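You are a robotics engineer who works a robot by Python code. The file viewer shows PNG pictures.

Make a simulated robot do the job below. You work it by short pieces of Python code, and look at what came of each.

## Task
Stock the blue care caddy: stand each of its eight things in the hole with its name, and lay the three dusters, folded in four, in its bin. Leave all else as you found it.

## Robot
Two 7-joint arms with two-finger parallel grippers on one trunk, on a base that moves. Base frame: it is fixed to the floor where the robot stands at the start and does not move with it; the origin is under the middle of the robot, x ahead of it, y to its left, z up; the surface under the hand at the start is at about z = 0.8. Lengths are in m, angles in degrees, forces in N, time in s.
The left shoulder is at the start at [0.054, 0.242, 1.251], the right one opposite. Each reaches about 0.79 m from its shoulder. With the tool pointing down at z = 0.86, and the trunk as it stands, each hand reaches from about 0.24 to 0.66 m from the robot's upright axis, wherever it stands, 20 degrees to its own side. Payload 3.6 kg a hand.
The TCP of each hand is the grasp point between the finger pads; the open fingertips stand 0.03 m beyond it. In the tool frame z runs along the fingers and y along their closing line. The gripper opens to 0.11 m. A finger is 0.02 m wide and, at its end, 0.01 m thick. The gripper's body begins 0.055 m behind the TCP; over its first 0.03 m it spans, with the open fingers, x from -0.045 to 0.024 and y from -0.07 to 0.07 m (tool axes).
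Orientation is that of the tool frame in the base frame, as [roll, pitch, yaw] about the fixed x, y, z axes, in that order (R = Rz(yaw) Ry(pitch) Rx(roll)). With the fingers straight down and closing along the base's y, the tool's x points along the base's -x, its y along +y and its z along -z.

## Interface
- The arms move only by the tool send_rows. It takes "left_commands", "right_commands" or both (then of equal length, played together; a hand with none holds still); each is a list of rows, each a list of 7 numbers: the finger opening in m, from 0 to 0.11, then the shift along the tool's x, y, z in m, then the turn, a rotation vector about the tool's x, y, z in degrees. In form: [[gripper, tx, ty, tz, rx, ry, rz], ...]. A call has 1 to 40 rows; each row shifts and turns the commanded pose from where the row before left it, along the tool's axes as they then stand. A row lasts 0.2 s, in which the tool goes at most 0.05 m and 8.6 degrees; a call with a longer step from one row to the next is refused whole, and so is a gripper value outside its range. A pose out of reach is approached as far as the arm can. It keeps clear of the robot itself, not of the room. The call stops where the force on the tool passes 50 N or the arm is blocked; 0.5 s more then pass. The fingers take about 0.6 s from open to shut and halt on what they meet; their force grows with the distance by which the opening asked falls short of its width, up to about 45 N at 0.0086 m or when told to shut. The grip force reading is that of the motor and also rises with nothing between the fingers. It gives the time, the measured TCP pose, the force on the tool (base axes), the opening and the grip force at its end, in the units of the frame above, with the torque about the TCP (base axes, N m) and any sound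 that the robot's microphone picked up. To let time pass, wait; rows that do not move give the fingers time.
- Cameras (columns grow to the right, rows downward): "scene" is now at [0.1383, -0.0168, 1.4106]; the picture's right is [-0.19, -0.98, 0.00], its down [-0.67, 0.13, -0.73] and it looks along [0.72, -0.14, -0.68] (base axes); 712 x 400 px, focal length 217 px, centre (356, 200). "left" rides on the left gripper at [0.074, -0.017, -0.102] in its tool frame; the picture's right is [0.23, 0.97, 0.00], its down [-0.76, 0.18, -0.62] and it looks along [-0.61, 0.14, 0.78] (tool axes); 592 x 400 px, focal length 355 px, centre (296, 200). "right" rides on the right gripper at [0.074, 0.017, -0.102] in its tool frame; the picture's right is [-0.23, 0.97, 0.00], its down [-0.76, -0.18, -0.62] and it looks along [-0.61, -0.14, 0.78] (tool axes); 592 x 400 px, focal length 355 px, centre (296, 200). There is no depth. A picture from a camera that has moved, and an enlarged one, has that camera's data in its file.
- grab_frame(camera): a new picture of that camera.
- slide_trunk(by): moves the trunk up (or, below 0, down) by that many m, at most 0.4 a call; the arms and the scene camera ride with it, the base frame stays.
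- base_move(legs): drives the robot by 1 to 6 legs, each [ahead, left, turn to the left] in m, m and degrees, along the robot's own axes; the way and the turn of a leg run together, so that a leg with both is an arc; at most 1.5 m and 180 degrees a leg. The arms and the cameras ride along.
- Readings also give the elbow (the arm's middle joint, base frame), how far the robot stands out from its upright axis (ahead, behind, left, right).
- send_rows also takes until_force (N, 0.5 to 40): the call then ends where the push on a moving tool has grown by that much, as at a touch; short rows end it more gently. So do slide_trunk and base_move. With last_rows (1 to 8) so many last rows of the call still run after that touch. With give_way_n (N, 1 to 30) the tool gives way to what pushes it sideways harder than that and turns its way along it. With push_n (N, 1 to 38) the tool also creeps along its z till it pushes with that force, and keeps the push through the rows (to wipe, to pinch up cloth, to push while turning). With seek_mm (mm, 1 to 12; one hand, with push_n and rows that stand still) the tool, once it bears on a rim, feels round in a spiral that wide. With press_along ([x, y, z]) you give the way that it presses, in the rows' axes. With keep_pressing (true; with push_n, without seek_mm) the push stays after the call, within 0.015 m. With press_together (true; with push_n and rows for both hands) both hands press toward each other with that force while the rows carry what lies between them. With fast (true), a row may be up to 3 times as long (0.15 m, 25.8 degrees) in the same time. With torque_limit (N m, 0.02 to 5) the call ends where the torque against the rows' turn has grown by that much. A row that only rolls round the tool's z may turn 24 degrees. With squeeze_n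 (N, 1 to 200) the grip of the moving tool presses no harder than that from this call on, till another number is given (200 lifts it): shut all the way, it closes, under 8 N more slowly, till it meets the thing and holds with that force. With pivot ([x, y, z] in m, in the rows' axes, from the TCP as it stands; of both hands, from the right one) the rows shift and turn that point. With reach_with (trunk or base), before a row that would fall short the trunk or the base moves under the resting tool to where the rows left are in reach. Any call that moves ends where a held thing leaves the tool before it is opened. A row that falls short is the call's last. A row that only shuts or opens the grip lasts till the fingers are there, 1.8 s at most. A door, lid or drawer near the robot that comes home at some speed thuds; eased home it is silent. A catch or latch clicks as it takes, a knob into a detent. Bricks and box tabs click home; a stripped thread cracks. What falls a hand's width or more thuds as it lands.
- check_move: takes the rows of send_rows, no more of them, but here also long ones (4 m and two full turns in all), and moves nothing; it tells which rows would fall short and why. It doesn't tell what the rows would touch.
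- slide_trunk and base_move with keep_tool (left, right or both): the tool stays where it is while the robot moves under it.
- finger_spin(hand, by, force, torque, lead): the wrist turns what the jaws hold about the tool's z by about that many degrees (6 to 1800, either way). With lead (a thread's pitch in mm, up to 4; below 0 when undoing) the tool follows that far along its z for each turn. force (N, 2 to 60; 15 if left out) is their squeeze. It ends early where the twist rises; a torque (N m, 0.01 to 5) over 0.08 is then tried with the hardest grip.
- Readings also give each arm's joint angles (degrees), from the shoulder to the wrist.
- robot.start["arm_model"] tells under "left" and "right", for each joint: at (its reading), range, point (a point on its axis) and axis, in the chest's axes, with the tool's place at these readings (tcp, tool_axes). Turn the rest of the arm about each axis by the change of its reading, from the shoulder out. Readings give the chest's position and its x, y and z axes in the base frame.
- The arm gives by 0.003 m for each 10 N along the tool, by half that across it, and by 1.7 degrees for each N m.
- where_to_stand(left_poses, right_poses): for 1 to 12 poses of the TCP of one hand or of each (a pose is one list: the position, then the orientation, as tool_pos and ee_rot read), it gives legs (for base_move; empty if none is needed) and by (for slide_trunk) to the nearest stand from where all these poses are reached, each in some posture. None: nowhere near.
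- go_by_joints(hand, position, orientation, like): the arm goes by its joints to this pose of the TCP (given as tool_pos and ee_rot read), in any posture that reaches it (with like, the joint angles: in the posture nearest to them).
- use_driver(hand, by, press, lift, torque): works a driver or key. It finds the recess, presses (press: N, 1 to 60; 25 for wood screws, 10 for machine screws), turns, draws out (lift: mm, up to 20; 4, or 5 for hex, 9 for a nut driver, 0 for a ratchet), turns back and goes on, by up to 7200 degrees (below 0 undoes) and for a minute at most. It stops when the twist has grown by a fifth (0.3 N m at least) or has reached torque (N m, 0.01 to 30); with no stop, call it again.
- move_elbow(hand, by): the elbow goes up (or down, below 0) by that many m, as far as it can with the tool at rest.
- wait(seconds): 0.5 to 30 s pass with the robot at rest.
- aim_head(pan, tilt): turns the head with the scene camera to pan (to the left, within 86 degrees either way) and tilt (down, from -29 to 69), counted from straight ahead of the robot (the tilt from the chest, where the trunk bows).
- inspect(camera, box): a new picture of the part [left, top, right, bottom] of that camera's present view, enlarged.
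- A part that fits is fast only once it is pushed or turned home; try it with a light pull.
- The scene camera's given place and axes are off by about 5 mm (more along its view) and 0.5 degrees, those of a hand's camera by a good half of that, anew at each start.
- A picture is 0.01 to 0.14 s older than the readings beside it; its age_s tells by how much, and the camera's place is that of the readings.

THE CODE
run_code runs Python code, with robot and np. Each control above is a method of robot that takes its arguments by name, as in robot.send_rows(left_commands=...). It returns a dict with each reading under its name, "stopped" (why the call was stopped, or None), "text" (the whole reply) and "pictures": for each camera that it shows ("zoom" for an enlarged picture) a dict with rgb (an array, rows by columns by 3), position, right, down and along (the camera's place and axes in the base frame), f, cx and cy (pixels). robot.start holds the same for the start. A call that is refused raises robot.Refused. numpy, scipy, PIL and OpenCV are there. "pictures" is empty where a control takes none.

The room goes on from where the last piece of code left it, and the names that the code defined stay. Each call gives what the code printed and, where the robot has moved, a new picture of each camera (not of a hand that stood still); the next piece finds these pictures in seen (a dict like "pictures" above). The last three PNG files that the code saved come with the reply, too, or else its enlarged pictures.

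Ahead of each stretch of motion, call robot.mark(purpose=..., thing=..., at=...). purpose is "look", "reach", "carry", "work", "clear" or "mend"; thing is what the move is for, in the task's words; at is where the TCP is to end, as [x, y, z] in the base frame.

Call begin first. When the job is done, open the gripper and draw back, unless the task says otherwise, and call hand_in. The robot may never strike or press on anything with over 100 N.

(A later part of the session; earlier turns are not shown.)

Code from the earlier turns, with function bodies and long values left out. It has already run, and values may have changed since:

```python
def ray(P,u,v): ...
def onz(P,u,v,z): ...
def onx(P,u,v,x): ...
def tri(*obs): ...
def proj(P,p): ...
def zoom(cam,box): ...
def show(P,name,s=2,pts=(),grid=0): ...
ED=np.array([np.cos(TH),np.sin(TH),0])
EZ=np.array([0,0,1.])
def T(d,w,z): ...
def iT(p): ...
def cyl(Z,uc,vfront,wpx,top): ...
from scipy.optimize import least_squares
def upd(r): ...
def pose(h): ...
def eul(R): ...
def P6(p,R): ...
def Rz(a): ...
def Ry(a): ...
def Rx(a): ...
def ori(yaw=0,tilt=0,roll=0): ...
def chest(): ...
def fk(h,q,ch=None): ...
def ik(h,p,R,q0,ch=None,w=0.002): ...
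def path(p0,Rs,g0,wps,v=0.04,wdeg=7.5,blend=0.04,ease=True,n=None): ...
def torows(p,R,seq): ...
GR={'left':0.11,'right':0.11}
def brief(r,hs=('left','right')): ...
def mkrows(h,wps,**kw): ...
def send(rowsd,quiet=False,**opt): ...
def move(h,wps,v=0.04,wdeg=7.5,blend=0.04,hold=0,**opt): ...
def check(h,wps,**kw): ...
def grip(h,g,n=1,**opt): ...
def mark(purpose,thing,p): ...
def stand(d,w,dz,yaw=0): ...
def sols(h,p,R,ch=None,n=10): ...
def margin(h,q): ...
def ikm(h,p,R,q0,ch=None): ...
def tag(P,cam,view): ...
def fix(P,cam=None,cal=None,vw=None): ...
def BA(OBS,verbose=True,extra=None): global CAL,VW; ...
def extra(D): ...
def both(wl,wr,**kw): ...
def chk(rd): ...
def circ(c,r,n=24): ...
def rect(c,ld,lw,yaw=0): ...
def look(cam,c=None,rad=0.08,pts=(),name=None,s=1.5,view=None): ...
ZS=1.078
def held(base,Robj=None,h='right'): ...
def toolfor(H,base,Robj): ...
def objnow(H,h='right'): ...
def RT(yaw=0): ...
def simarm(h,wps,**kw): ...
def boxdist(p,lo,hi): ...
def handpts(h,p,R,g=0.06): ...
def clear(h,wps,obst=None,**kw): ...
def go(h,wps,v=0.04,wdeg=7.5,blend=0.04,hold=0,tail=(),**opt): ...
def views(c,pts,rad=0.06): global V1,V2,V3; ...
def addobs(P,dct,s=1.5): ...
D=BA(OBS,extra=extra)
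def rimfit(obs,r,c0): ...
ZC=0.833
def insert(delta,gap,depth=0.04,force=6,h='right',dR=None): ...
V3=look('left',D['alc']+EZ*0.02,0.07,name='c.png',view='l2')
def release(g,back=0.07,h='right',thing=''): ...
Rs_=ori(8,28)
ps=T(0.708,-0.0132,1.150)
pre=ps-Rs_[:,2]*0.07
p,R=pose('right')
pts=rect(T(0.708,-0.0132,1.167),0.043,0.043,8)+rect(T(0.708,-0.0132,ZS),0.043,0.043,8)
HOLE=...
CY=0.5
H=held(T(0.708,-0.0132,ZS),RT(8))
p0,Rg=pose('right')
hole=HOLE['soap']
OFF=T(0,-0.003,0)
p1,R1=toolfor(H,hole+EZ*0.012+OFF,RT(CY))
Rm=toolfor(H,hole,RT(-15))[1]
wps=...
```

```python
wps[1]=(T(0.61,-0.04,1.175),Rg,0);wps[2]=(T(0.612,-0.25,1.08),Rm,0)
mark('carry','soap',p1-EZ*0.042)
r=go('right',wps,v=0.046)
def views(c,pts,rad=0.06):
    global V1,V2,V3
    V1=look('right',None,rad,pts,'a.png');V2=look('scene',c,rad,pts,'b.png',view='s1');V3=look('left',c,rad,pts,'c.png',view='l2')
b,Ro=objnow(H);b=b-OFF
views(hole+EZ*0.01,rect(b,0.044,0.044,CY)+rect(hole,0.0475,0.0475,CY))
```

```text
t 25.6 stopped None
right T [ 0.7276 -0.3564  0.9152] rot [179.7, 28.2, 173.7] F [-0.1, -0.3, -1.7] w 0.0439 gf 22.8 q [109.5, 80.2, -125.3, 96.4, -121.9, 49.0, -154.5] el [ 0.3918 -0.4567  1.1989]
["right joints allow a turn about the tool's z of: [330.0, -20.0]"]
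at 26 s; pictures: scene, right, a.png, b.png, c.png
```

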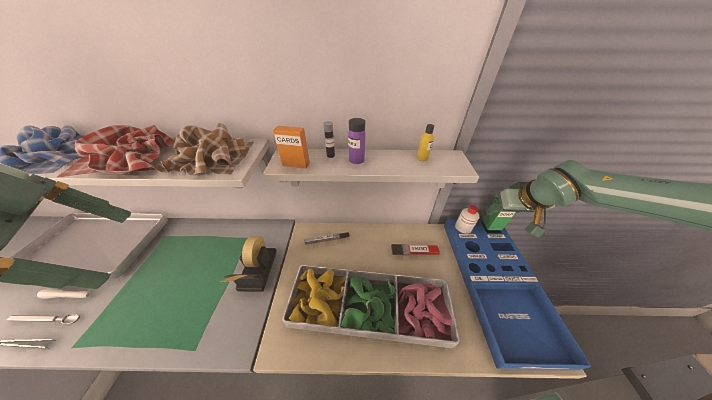

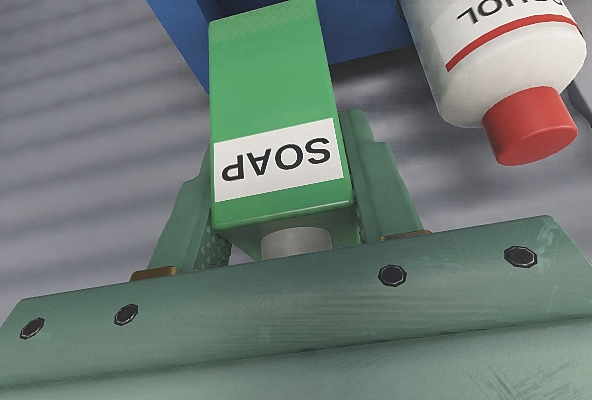

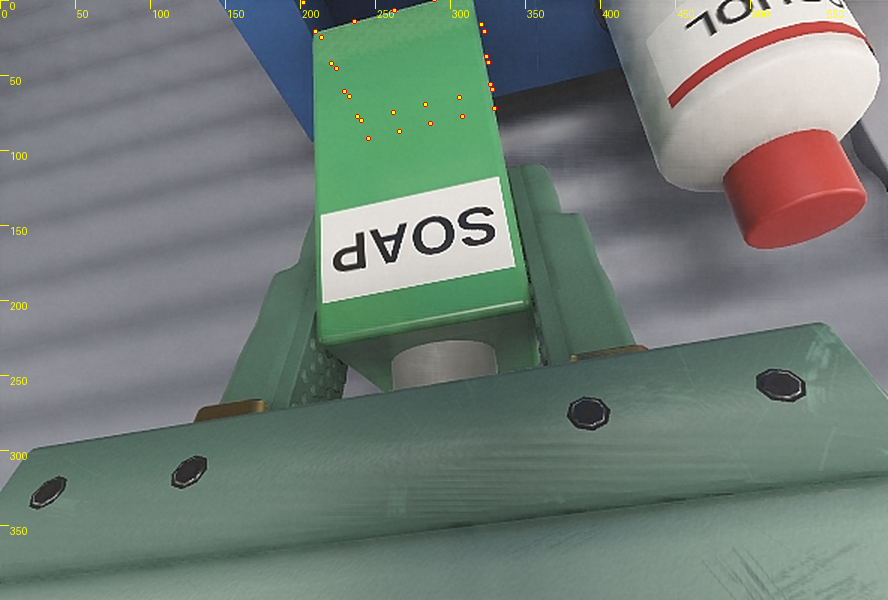

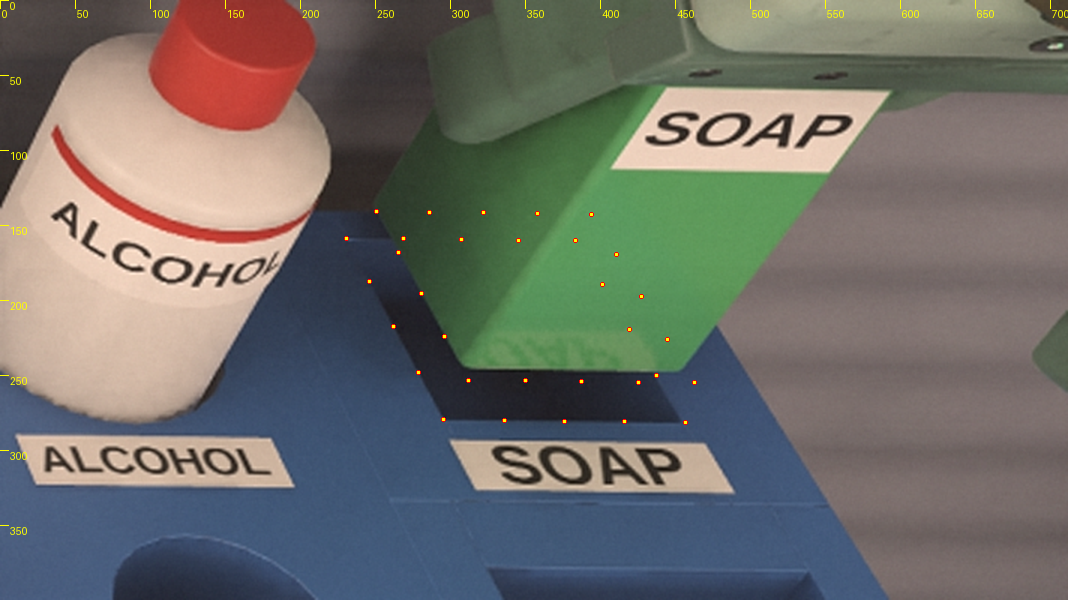

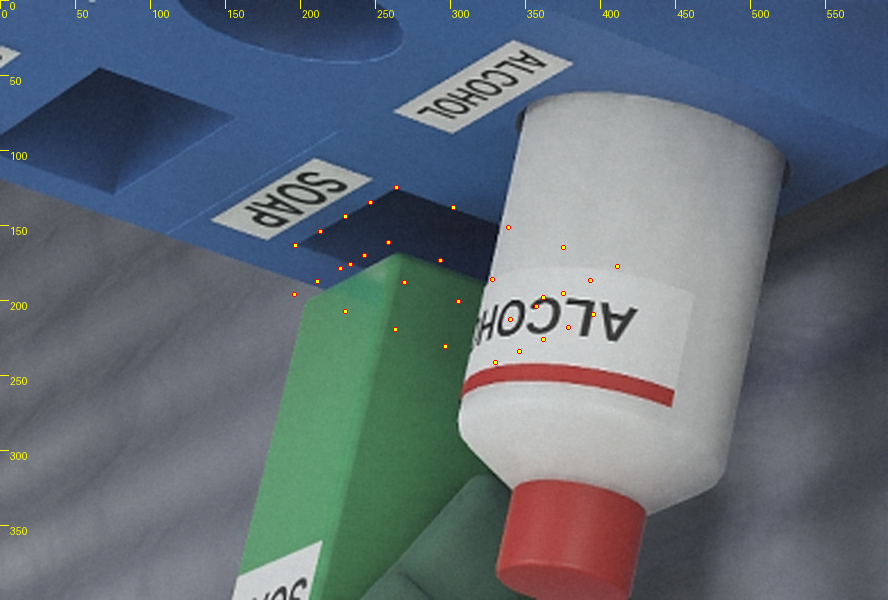

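```python
CS={'fl':(1,1),'fr':(1,-1),'nl':(-1,1),'nr':(-1,-1)}
def boxfit(obs,ld,lw,c0):
    def f(x):
        M=RT(x[3]*100);res=[]
        for P,dct in obs:
            F=fix(P)
            for k,uv in dct.items():
                res+=list(proj(F,x[:3]+M@np.array([CS[k][0]*x[4]/2,CS[k][1]*x[5]/2,0]))-np.array(uv)/1.5)
        return res+[(x[4]-ld)/0.0007,(x[5]-lw)/0.0007,(x[3]*100-CY)/2]
    o=least_squares(f,np.r_[c0,0,ld,lw],x_scale=0.001);return o.x[:3],o.x[3]*100,o.x[4:],np.round(o.fun,1)
x,yw,sz,e=boxfit([(V2,{'nl':(463,369),'nr':(683,372),'fl':(372,203)}),(V3,{'nl':(397,252),'nr':(302,298)})],0.0435,0.0435,b)
print(iT(x),yw,sz,e,iT(hole),iT(b))
```

```text
[ 0.7286 -0.3512  0.8453] 0.052973685405078415 [0.04355513 0.04292193] [-0.5  0.2  0.3  0.8  0.3 -0.1 -0.1 -0.9  0.7  1.6  0.1 -0.8 -0.2] [ 0.7281 -0.3537  0.8329] [ 0.7275 -0.3528  0.8439]
at 26 s; pictures: none, as the robot has not moved
```

```python
p0=pose('right')[0];gap=x[2]-ZC
r=insert(hole-x,gap,0.034,force=5)
sank=p0[2]-pose('right')[0][2]-gap
def leave_to(name,nxt,pg,Rg,g1,g2,back=0.07,mid=None):
    p,R=pose('right');pre=pg-Rg[:,2]*back;w=iT(pg)[1];a=iT(p)
    ret=p-R[:,2]*0.03-ED*0.04+EZ*0.025
    wps=[(ret,R,g1)]+(mid or [(T(0.59,-0.2,1.02),ori(-5,28),g2),(T(0.595,w-0.07,1.185),Rg,g2)])+[(pre-Rg[:,2]*0.02,Rg,g2),(pre,Rg,g2)]
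    g0=GR['right'];GR['right']=g1;clear('right',wps,v=0.046)
    c=robot.check_move(right_commands=mkrows('right',wps,v=0.046))['text'];GR['right']=g0
    if 'every row' not in c:raise Exception(c)
    mark('clear',name,ret);grip('right',g1,quiet=True);mark('reach',nxt,pg)
    return go('right',wps,v=0.046)
if sank>0.025:
    Rg=ori(15,28);pg=T(0.7192,0.0663,1.150)
    leave_to('soap','swabs',pg,Rg,0.06,0.058)
    pts=circ(T(0.7192,0.0663,1.171),0.018)+circ(T(0.7192,0.0663,ZS),0.018)
    B1=look('right',None,pts=pts,name='a.png');B2=look('scene',pg,0.09,pts=pts,name='b.png',view='s1')
```

```text
t 28.1 stopped stopped in row 9 (right hand): the force on the tool changed by as much as was asked; the commanded pose now lies on the row's line, as far along as the tool got
right T [ 0.7278 -0.3588  0.8745] rot [179.7, 28.2, 173.8] F [-1.4, -0.2, -0.7] w 0.0439 gf 23.1 q [102.5, 77.0, -125.8, 92.4, -121.9, 40.8, -149.1] el [ 0.4059 -0.4489  1.1911]
["right joints allow a turn about the tool's z of: [330.0, -30.0]", "stopped in row 9 (right hand): the force on the tool changed by as much as was asked; the commanded pose now lies on the row's line, as far along as the tool got"]
sank below rim 0.0284
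16 rows {'shelf': (0.023, 'row', 4, 'pt', 4), 'tshelf': (0.197, 'row', 15, 'pt', 10), 'wall': (0.056, 'row', 15, 'pt', 0)} ikerr 0.0199 minmargin 0 end q [ -58.  147.   90.  100. -124.  101. -146.]
t 33.3 stopped None
right T [0.6862 0.0567 1.2114] rot [-180.0, 28.2, -172.3] F [-0.2, -0.1, 0.0] w 0.0597 gf 0.1 q [128.0, 28.3, -97.1, 96.1, -118.8, 99.3, -145.1] el [ 0.5215 -0.2432  1.342 ]
["right joints allow a turn about the tool's z of: [340.0, -30.0]"]
at 33 s; pictures: scene, right, a.png, b.png
```

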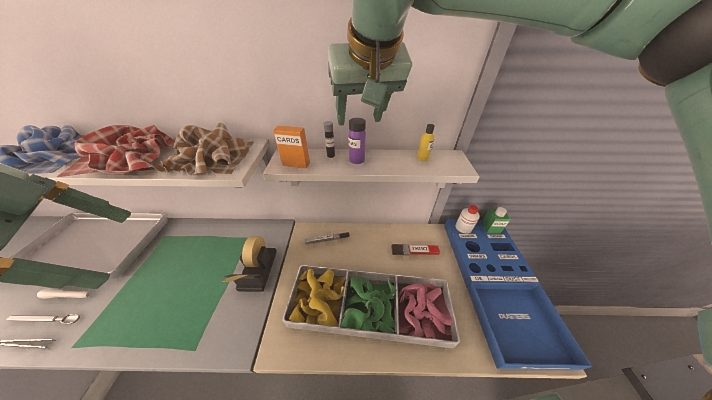

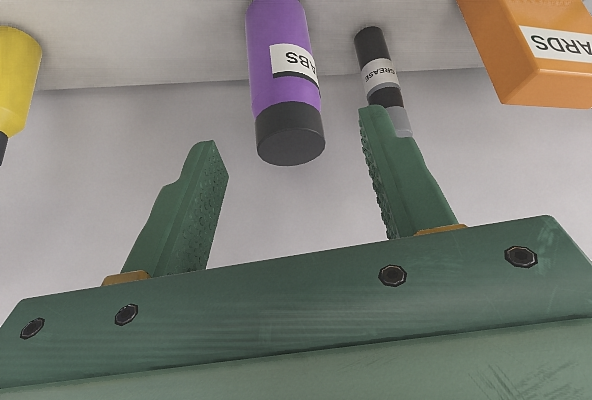

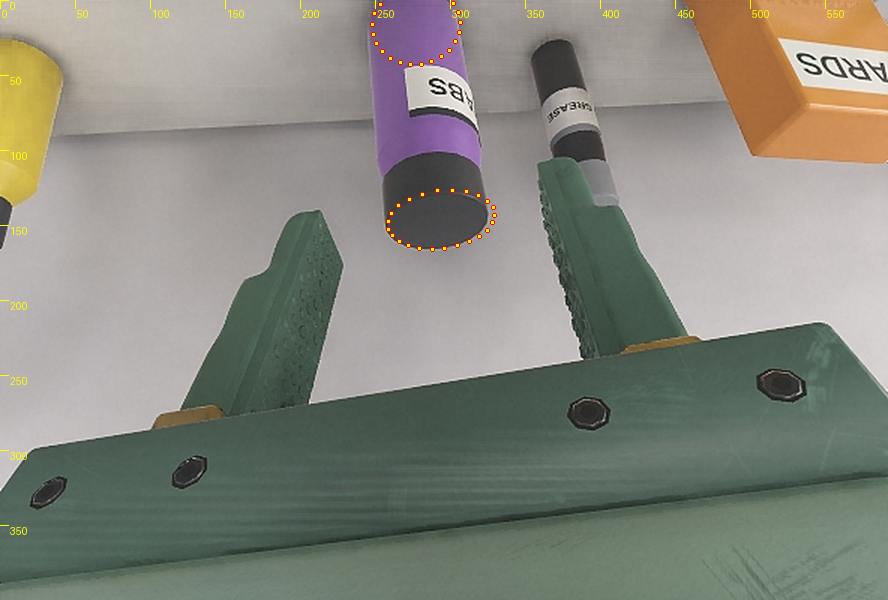

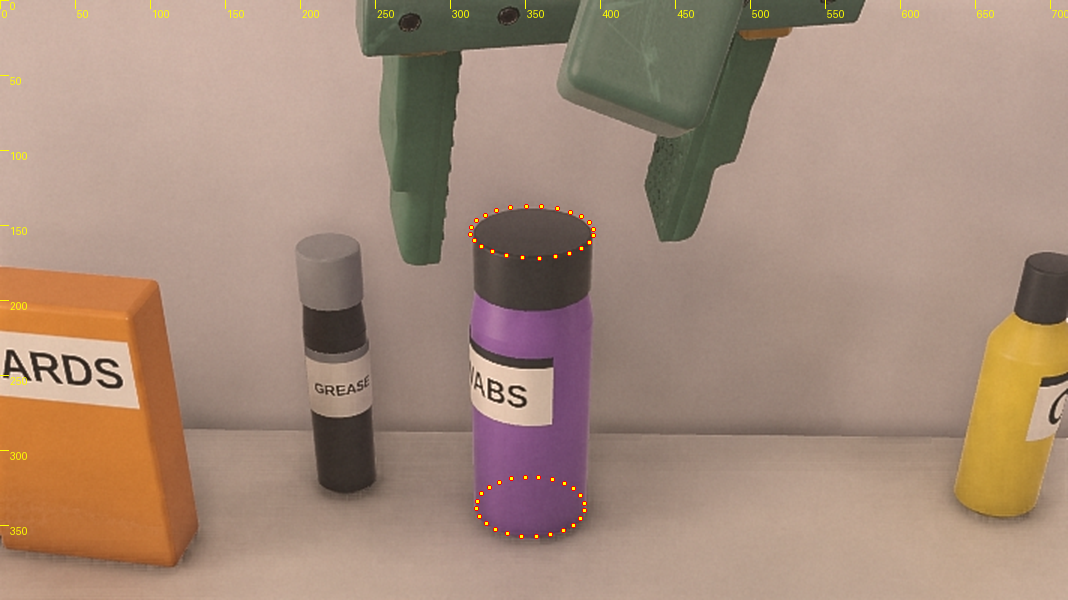

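```python
def grasp(pg,Rg,g,sq=20):
    r=go('right',[(pg,Rg,g)],v=0.03,tail=[[0.0]*7],squeeze_n=sq);GR['right']=0;return r
def carry(name,H,yaw,OFF,gap=0.012,mid=None):
    global hole,p1,R1
    p0,Rg=pose('right');hole=HOLE[name];w=iT(p0)[1]
    p1,R1=toolfor(H,hole+EZ*gap+OFF,RT(yaw));a=iT(p1)
    Rm=ori(-10,28)
    wps=[(p0+EZ*0.025-ED*0.012,Rg,0)]+(mid or [(T(0.612,w-0.04,1.172),Rg,0),(T(0.605,-0.2,1.04),Rm,0)])+[(p1+EZ*0.05-ED*0.01,R1,0),(p1+EZ*0.018,R1,0),(p1,R1,0)]
    clear('right',wps,v=0.046);mark('carry',name,p1-EZ*(gap+0.029))
    return go('right',wps,v=0.046)
r=grasp(T(0.7195,0.0653,1.148),Rg,0.056)
H=held(T(0.7192,0.0663,ZS));OFF=T(0,-0.005,0)
if 0.03<r['right_gripper_width']<0.04:
    r=carry('swabs',H,-20,OFF)
    b,Ro=objnow(H);b=b-OFF
    views(hole+EZ*0.01,circ(b,0.018)+circ(hole,0.02))
```

```text
t 36.4 stopped None
right T [0.72   0.0651 1.148 ] rot [-179.9, 27.9, -171.6] F [-0.2, 0.5, 0.2] w 0.034 gf 17.7 q [120.2, 27.0, -99.7, 92.8, -122.3, 91.9, -143.3] el [ 0.5393 -0.2319  1.307 ]
["right joints allow a turn about the tool's z of: [340.0, -30.0]"]
14 rows {'shelf': (0.012, 'row', 10, 'pt', 4), 'tshelf': (0.172, 'row', 0, 'pt', 4), 'wall': (0.034, 'row', 0, 'pt', 0)} ikerr 0.0 minmargin 6 end q [  83.   83.  -98.  120. -149.   68. -131.]
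t 40.2 stopped None
right T [ 0.6546 -0.2747  0.9141] rot [-180.0, 27.9, 168.4] F [-0.3, 0.2, -0.4] w 0.034 gf 17.7 q [104.9, 82.4, -121.6, 120.6, -148.4, 65.7, -127.3] el [ 0.3808 -0.461   1.1932]
["right joints allow a turn about the tool's z of: [300.0, -50.0]"]
at 40 s; pictures: scene, right, a.png, b.png, c.png
```

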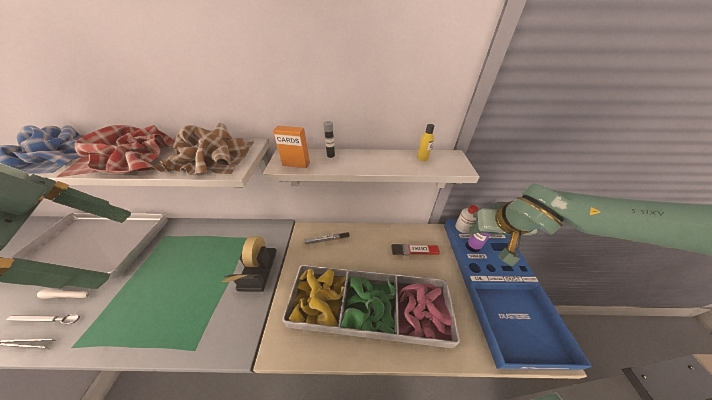

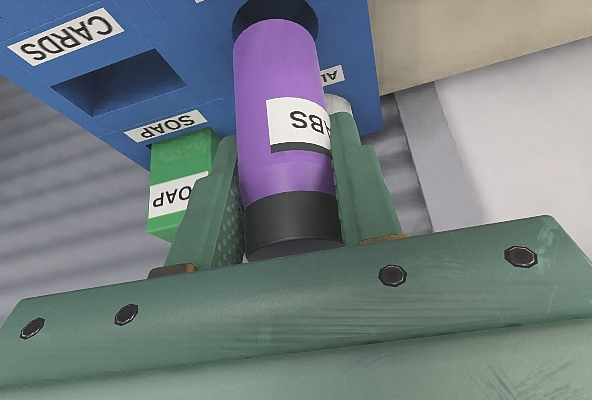

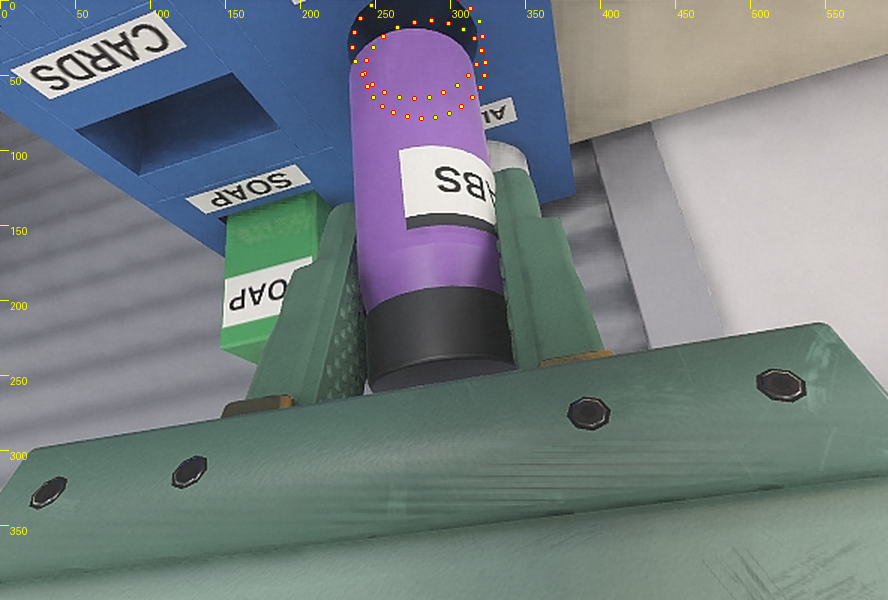

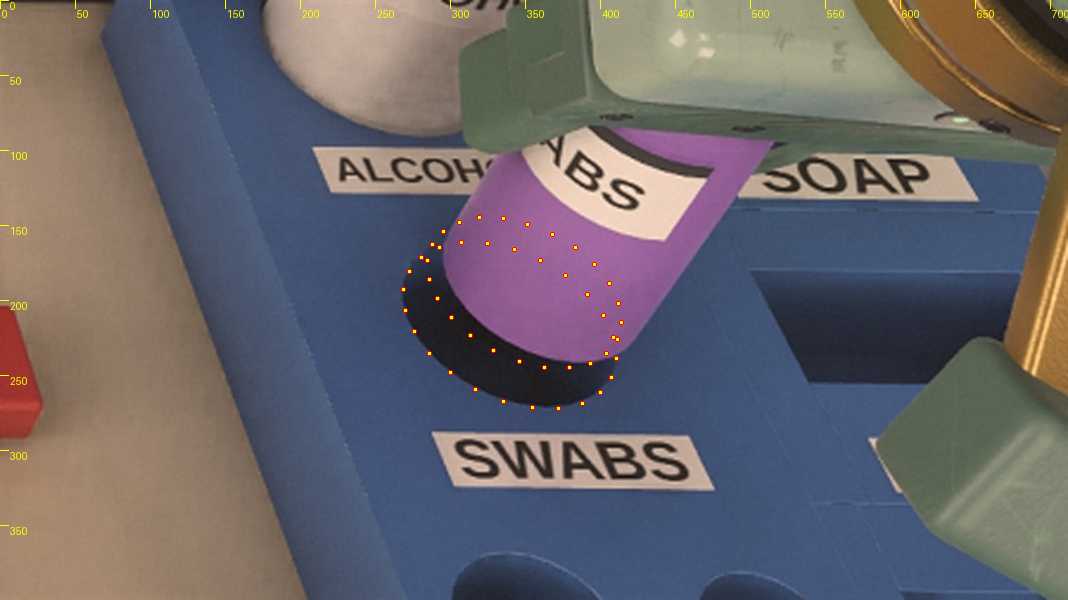

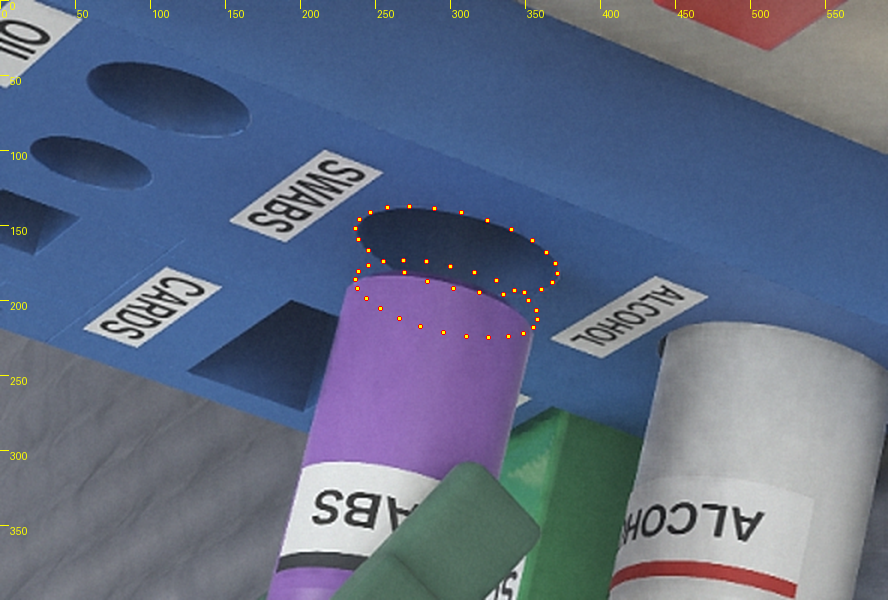

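```python
x,e=rimfit([(V2,[(443,255),(455,292),(490,330),(540,356),(585,362),(620,352)]),(V3,[(346,290),(365,278),(400,276),(450,283),(500,302),(530,325)])],0.0182,b)
print(iT(x),e,iT(b),iT(hole))
Rc=ori(-7.5,28)
cb=(D['cards_bl']+D['cards_br'])/2;print(iT(cb),np.degrees(np.arctan2(*(iT(D['cards_br'])-iT(D['cards_bl']))[:2]*[1,-1])))
cc=cb+RT(-7.5)@np.array([0.0115,0,0]);print(iT(cc))
B2=look('scene',cc+EZ*0.04,0.07,pts=rect([cc[0],cc[1],ZS],0.023,0.057,-7.5)+rect([cc[0],cc[1],1.158],0.023,0.057,-7.5),name='b.png',view='s1')
```

```text
[ 0.6541 -0.2708  0.8467] [0.6 0.4 0.3 0.2 0.2 0.2 0.4 0.  0.6 0.1 0.3 1.1] [ 0.6542 -0.2682  0.8441] [ 0.6543 -0.2695  0.8328]
[0.6843 0.2049 1.0791] -7.6416346242054445
[0.6957 0.2034 1.0791]
at 40 s; pictures: b.png
```

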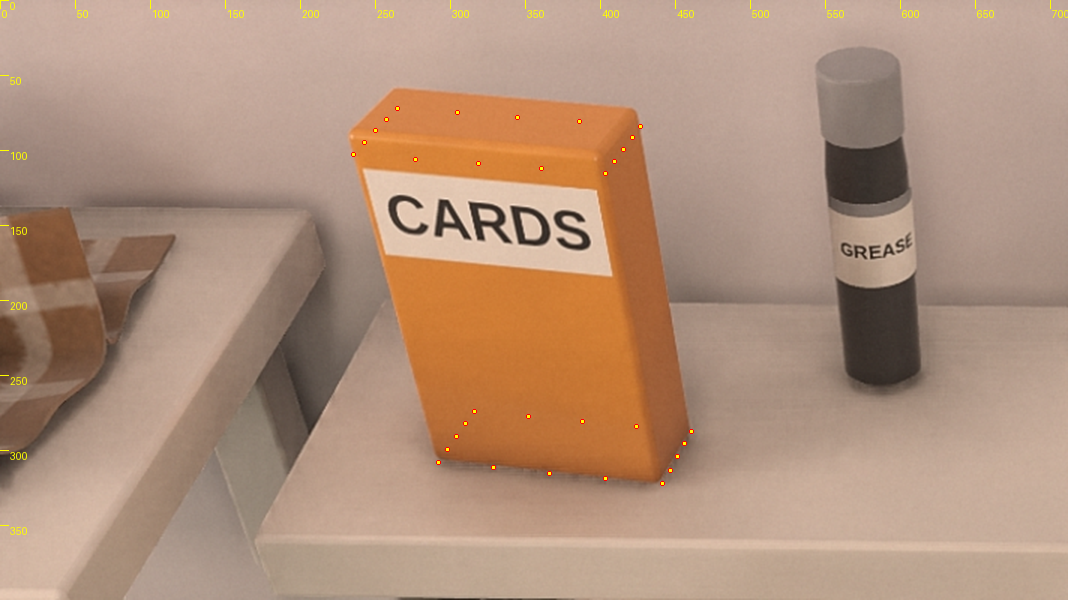

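```python
def seat(x,force=5,dR=None):
    p0=pose('right')[0];gap=x[2]-ZC
    r=insert(hole-x,gap,0.034,force=force,dR=dR)
    return p0[2]-pose('right')[0][2]-gap
sank=seat(x)
if sank>0.025:
    Rg=ori(-7.5,28);pg=T(0.6962,0.2043,1.147)
    leave_to('swabs','cards',pg,Rg,0.054,0.076,mid=[(T(0.565,-0.18,1.02),ori(-5,28),0.076),(T(0.59,0.12,1.185),Rg,0.076)])
    pts=rect(T(0.6962,0.2043,ZS),0.023,0.057,-7.5)+rect(T(0.6962,0.2043,1.163),0.023,0.057,-7.5)
    B1=look('right',None,pts=pts,name='a.png');B2=look('scene',pg,0.09,pts=pts,name='b.png',view='s1')
```

```text
t 42.8 stopped stopped in row 9 (right hand): the force on the tool changed by as much as was asked; the commanded pose now lies on the row's line, as far along as the tool got
right T [ 0.6548 -0.2728  0.8728] rot [-179.9, 28.1, 168.5] F [0.0, -0.5, 2.3] w 0.0337 gf 17.0 q [98.1, 78.7, -122.7, 116.9, -153.4, 59.5, -118.9] el [ 0.3981 -0.453   1.185 ]
["right joints allow a turn about the tool's z of: [300.0, -60.0]", "stopped in row 9 (right hand): the force on the tool changed by as much as was asked; the commanded pose now lies on the row's line, as far along as the tool got"]
sank below rim 0.0276
17 rows {'shelf': (0.062, 'row', 3, 'pt', 4), 'tshelf': (0.096, 'row', 16, 'pt', 10), 'wall': (0.089, 'row', 16, 'pt', 4)} ikerr 0.0092 minmargin 0 end q [ 130.   -7. -104.   63. -116.  107. -128.]
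Traceback (most recent call last):
  File "code38", line 9, in <module>
    leave_to('swabs','cards',pg,Rg,0.054,0.076,mid=[(T(0.565,-0.18,1.02),ori(-5,28),0.076),(T(0.59,0.12,1.185),Rg,0.076)])
    ~~~~~~~~^^^^^^^^^^^^^^^^^^^^^^^^^^^^^^^^^^^^^^^^^^^^^^^^^^^^^^^^^^^^^^^^^^^^^^^^^^^^^^^^^^^^^^^^^^^^^^^^^^^^^^^^^^^^^^
  File "code35", line 11, in leave_to
    if 'every row' not in c:raise Exception(c)
                            ^^^^^^^^^^^^^^^^^^
Exception: right hand would fall short: row 5, 6 (row 5: joint 4 at its end (1 is at the shoulder); short by 0.022 m and 0.0 degrees; another posture of the arm reaches the last pose; with reach_with the robot looks for a place from which the rows are in reach)
at 43 s; pictures: scene, right
```

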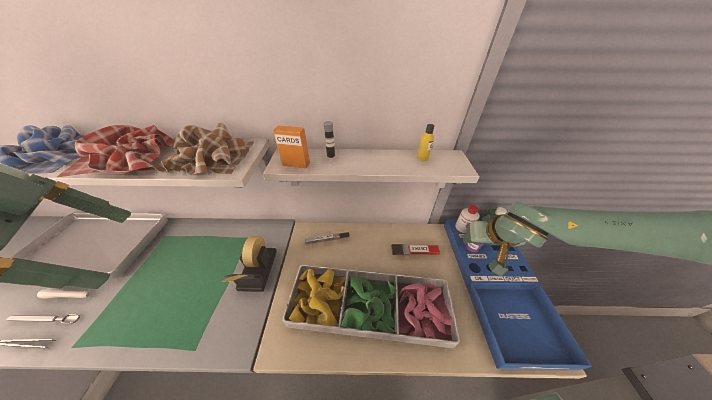

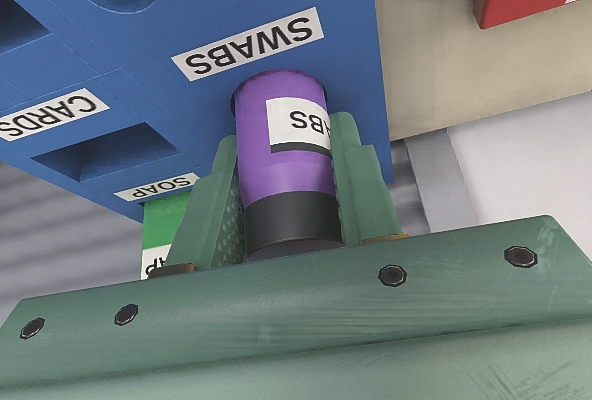

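```python
leave_to('swabs','cards',pg,Rg,0.054,0.076,mid=[(T(0.595,-0.17,1.01),ori(-5,24),0.076),(T(0.597,0.12,1.185),Rg,0.076)])
pts=rect(T(0.6962,0.2043,ZS),0.023,0.057,-7.5)+rect(T(0.6962,0.2043,1.163),0.023,0.057,-7.5)
B1=look('right',None,pts=pts,name='a.png');B2=look('scene',pg,0.09,pts=pts,name='b.png',view='s1')
```

```text
16 rows {'shelf': (0.041, 'row', 4, 'pt', 4), 'tshelf': (0.096, 'row', 15, 'pt', 10), 'wall': (0.089, 'row', 15, 'pt', 4)} ikerr 0.0 minmargin 6 end q [ 130.   -7. -104.   63. -116.  107. -128.]
t 47.0 stopped None
right T [0.6667 0.2069 1.2114] rot [179.7, 27.8, 165.2] F [-0.2, 0.1, 0.0] w 0.0759 gf 0.0 q [126.4, -6.0, -97.7, 62.3, -124.6, 112.8, -131.1] el [ 0.5021 -0.0594  1.344 ]
["right joints allow a turn about the tool's z of: [320.0, -40.0]"]
at 47 s; pictures: scene, right, a.png, b.png
```

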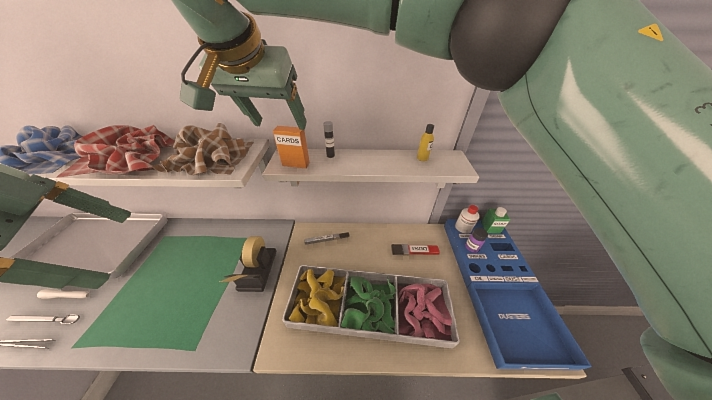

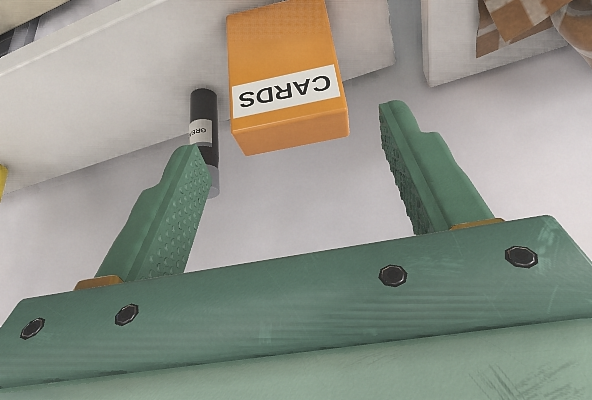

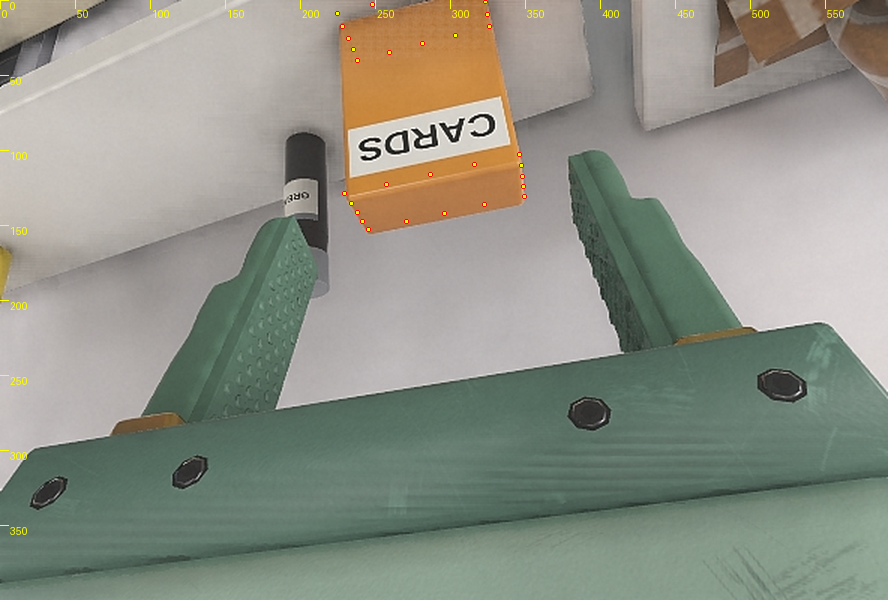

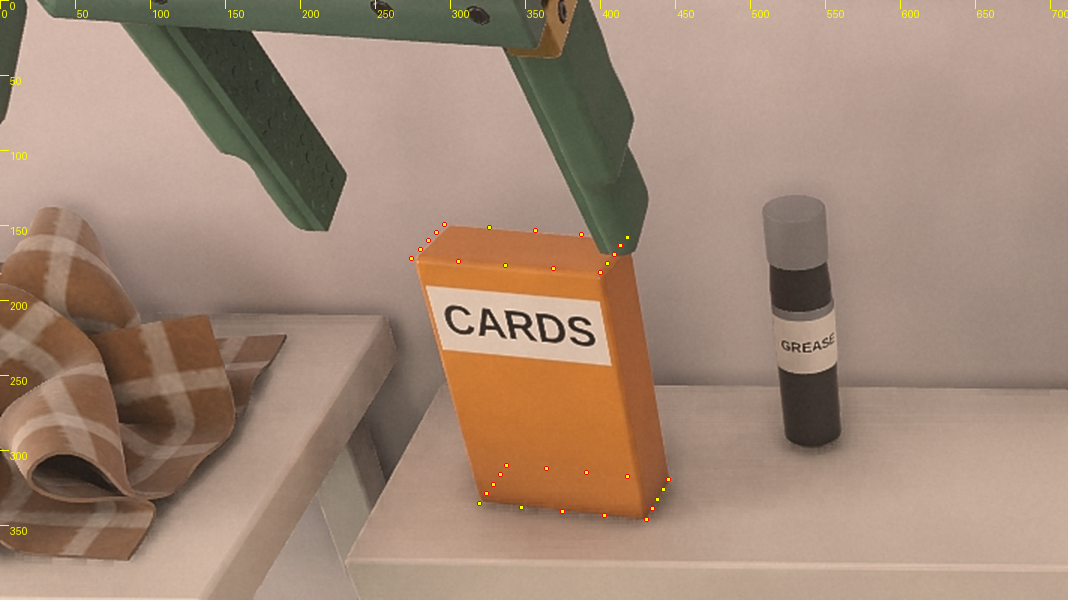

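```python
r=grasp(T(0.6965,0.2040,1.147),Rg,0.074)
H=held(T(0.6962,0.2040,ZS),RT(-7.5));OFF=T(0,-0.004,0)
if 0.052<r['right_gripper_width']<0.06:
    r=carry('cards',H,CY,OFF,mid=[(T(0.612,0.15,1.172),Rg,0),(T(0.605,-0.22,1.04),ori(-10,28),0)])
    b,Ro=objnow(H);b=b-OFF
    views(hole+EZ*0.01,rect(b,0.023,0.057,CY)+rect(hole,0.027,0.061,CY))
```

```text
t 49.8 stopped None
right T [0.6961 0.2042 1.1475] rot [179.9, 27.8, 165.4] F [-0.3, 0.9, 1.8] w 0.0571 gf 17.0 q [118.9, -4.9, -100.3, 62.7, -127.0, 105.6, -127.2] el [ 0.5213 -0.0611  1.3072]
["right joints allow a turn about the tool's z of: [310.0, -50.0]"]
17 rows {'shelf': (0.021, 'row', 12, 'pt', 4), 'tshelf': (0.056, 'row', 0, 'pt', 10), 'wall': (0.067, 'row', 0, 'pt', 4)} ikerr 0.0 minmargin 6 end q [ -18.  113.  -16.  112. -129.   28. -121.]
t 53.8 stopped None
right T [ 0.6557 -0.3598  0.9153] rot [-179.9, 28.0, 173.6] F [-0.1, -0.1, -0.5] w 0.0571 gf 16.5 q [107.6, 93.8, -121.6, 112.2, -133.7, 55.6, -152.4] el [ 0.324 -0.481  1.186]
["right joints allow a turn about the tool's z of: [320.0, -20.0]"]
at 54 s; pictures: scene, right, a.png, b.png, c.png
```

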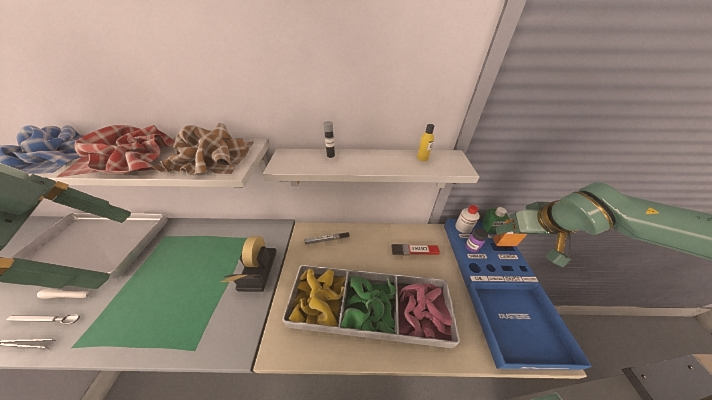

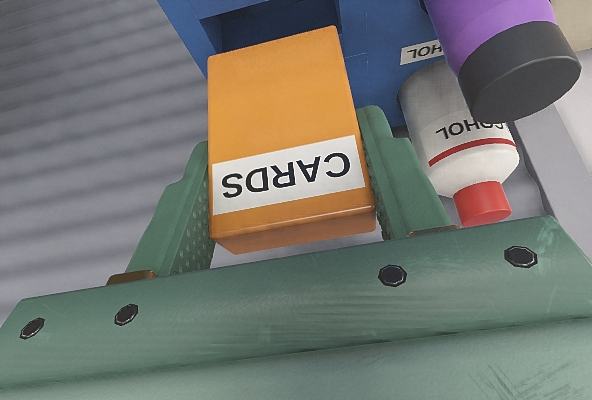

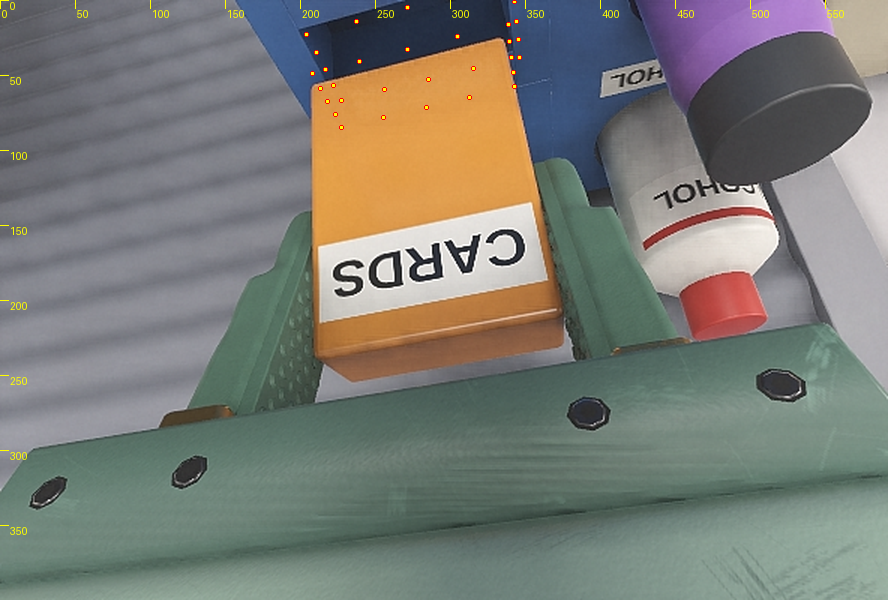

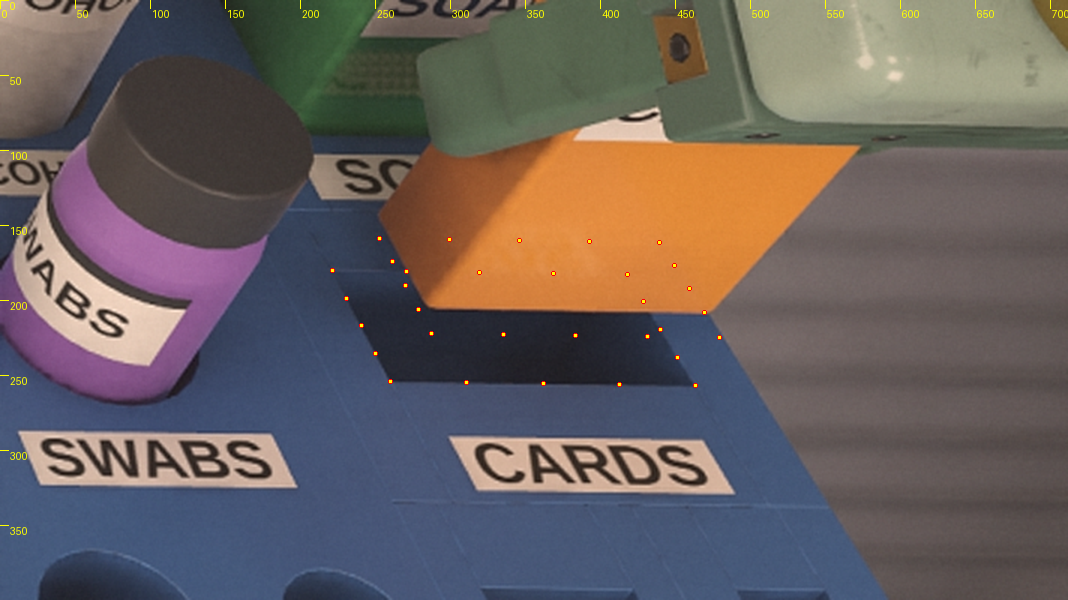

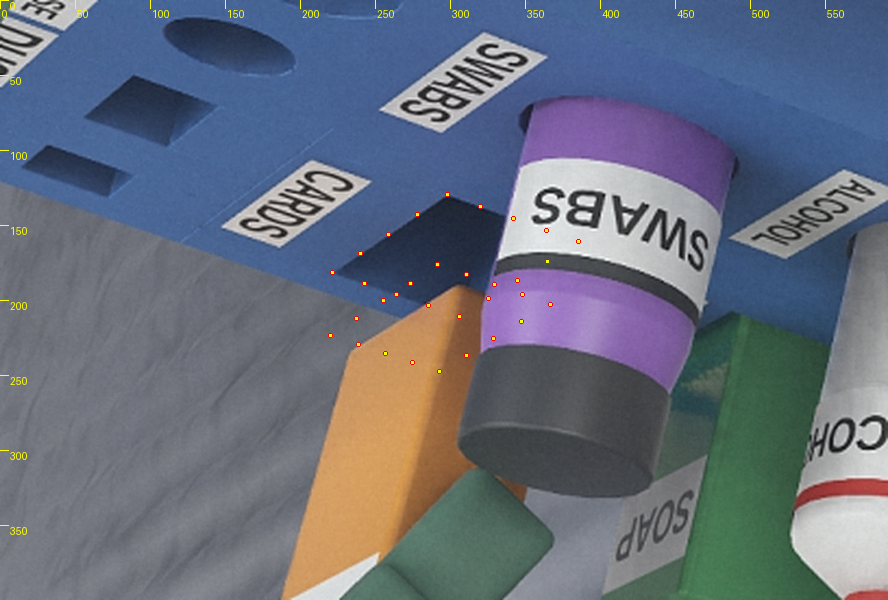

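```python
def boxfit6(obs,ld,lw,c0,lines=()):
    def Mx(x):return RT(x[3]*100)@Ry(x[6]*100)@Rx(x[7]*100)
    def f(x):
        M=Mx(x);res=[]
        cor=lambda k,z=0:x[:3]+M@np.array([CS[k][0]*x[4]/2,CS[k][1]*x[5]/2,z])
        for P,dct in obs:
            F=fix(P)
            for k,uv in dct.items():res+=list(proj(F,cor(k))-np.array(uv)/1.5)
        for P,k,uv in lines:
            F=fix(P);a=proj(F,cor(k));b_=proj(F,cor(k,0.05));n=np.array([b_[1]-a[1],a[0]-b_[0]]);n/=np.linalg.norm(n)
            res.append(n@(np.array(uv)/1.5-a))
        return res+[(x[4]-ld)/0.0007,(x[5]-lw)/0.0007,(x[3]*100-CY)/2,x[6]*100/5,x[7]*100/2]
    o=least_squares(f,np.r_[c0,0,ld,lw,0,0],x_scale=0.001);print('foot',iT(o.x[:3]),'yaw,pitch,roll',(o.x[[3,6,7]]*100).round(2),'size',o.x[4:6].round(4),np.round(o.fun,1));return o.x[:3],Mx(o.x)
x,M=boxfit6([(V2,{'nl':(427,308),'nr':(709,314),'fl':(377,215)}),(V3,{'nl':(457,284),'nr':(350,351)})],0.023,0.057,b,lines=[(V2,'nr',(862,146)),(V2,'fl',(432,150)),(V3,'nr',(283,598))])
print(iT(hole),iT(b))
```

```text
foot [ 0.6601 -0.3559  0.848 ] yaw,pitch,roll [ 0.53 -0.47  0.75] size [0.0222 0.0564] [ 0.3 -0.3  0.5 -0.6  0.7  1.1 -0.3  0.2  0.6 -0.8  0.1 -2.   0.7 -1.2
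 -0.8  0.  -0.1  0.4]
[ 0.6553 -0.3545  0.8329] [ 0.6561 -0.3561  0.8458]
at 54 s; pictures: none, as the robot has not moved
```

```python
sank=seat(x)
if sank>0.025:
    Rg=ori(0,28);po=D['oil_cap'].copy();po[2]=ZS;pg=po+EZ*0.066
    leave_to('cards','oil',pg,Rg,0.068,0.05,mid=[(T(0.60,-0.23,1.02),ori(-12,24),0.05),(T(0.615,-0.12,1.185),Rg,0.05)])
    pts=circ(po,0.013)+circ(po+EZ*0.081,0.007)
    B1=look('right',None,pts=pts,name='a.png');B2=look('scene',pg,0.09,pts=pts,name='b.png',view='s1')
```

```text
t 56.5 stopped stopped in row 9 (right hand): the force on the tool changed by as much as was asked; the commanded pose now lies on the row's line, as far along as the tool got
right T [ 0.6519 -0.3582  0.8718] rot [-179.9, 28.0, 173.7] F [-0.2, -0.1, -0.7] w 0.0571 gf 16.9 q [101.9, 90.0, -125.2, 109.2, -137.4, 46.1, -142.4] el [ 0.3405 -0.4761  1.1849]
["right joints allow a turn about the tool's z of: [310.0, -30.0]", "stopped in row 9 (right hand): the force on the tool changed by as much as was asked; the commanded pose now lies on the row's line, as far along as the tool got"]
sank below rim 0.0285
13 rows {'shelf': (0.032, 'row', 4, 'pt', 4), 'tshelf': (0.317, 'row', 12, 'pt', 10), 'wall': (0.064, 'row', 12, 'pt', 0)} ikerr 0.0 minmargin 7 end q [ -35.  135.   61.  106. -111.   92. -140.]
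t 59.9 stopped None
right T [ 0.6985 -0.0895  1.2054] rot [-179.8, 28.1, 172.8] F [0.0, 0.3, -0.1] w 0.0502 gf 0.1 q [125.0, 48.9, -92.7, 106.1, -131.3, 112.9, -148.8] el [ 0.4937 -0.3444  1.303 ]
["right joints allow a turn about the tool's z of: [340.0, -30.0]"]
at 60 s; pictures: scene, right, a.png, b.png
```

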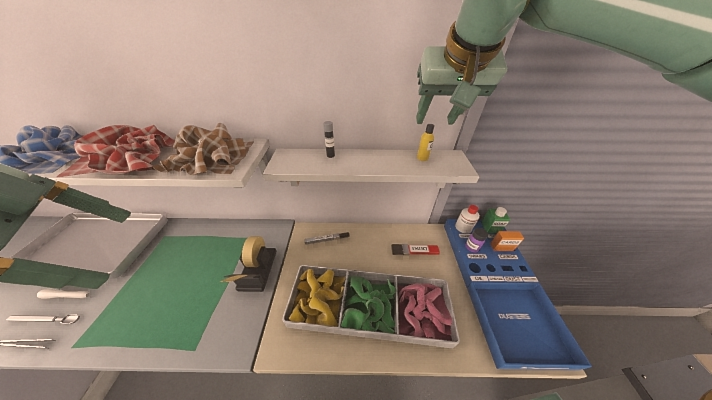

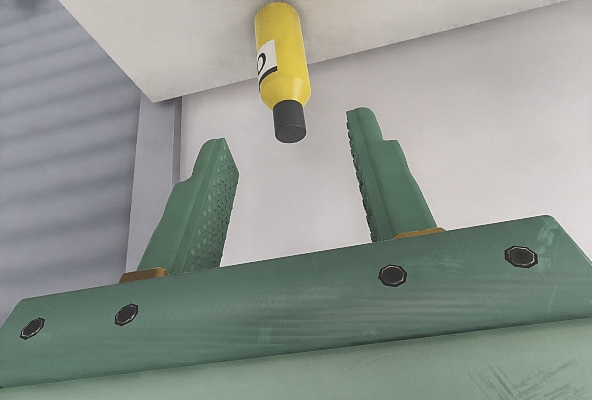

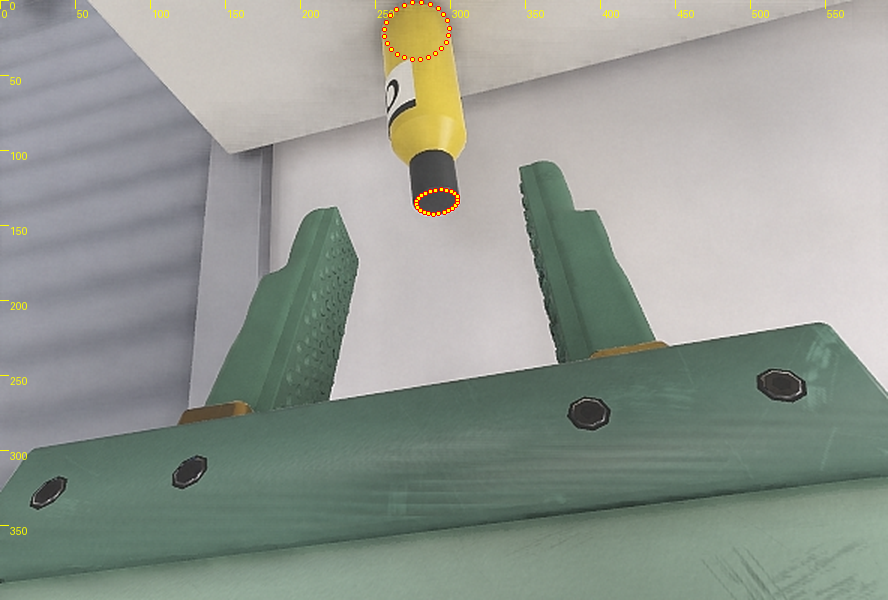

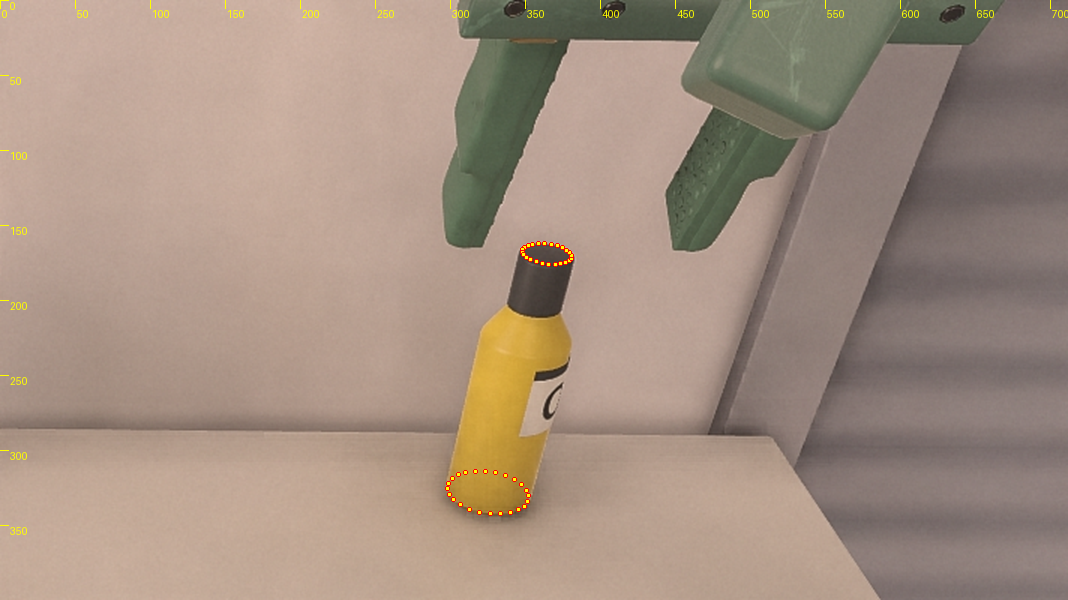

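```python
r=grasp(po+T(-0.0045,-0.0005,0.066),Rg,0.046)
H=held(po);OFF=T(-0.001,-0.003,0)
if 0.022<r['right_gripper_width']<0.03:
    r=carry('oil',H,-15,OFF,mid=[(T(0.625,-0.115,1.17),ori(-8,28),0),(T(0.612,-0.21,1.05),ori(-18,28),0)])
    b,Ro=objnow(H);b=b-OFF
    views(hole+EZ*0.01,circ(b,0.013)+circ(hole,0.015),0.05)
```

```text
t 62.7 stopped None
right T [ 0.7251 -0.089   1.1436] rot [180.0, 27.8, 173.2] F [-0.2, 0.0, 0.1] w 0.0257 gf 17.5 q [116.5, 49.5, -93.9, 105.3, -134.0, 104.3, -145.0] el [ 0.5049 -0.3439  1.2701]
["right joints allow a turn about the tool's z of: [340.0, -30.0]"]
11 rows {'shelf': (0.036, 'row', 7, 'pt', 4), 'tshelf': (0.308, 'row', 0, 'pt', 10), 'wall': (0.047, 'row', 0, 'pt', 0)} ikerr 0.0002 minmargin 0 end q [ 118.   83. -140.  136. -164.   80. -107.]
t 65.7 stopped None
right T [ 0.5807 -0.2509  0.9106] rot [179.7, 27.7, 158.2] F [0.0, 0.1, 0.0] w 0.0257 gf 17.5 q [123.2, 82.1, -146.4, 136.3, -163.6, 78.3, -105.8] el [ 0.3771 -0.4626  1.2039]
["right joints allow a turn about the tool's z of: [280.0, -60.0]"]
at 66 s; pictures: scene, right, a.png, b.png, c.png
```

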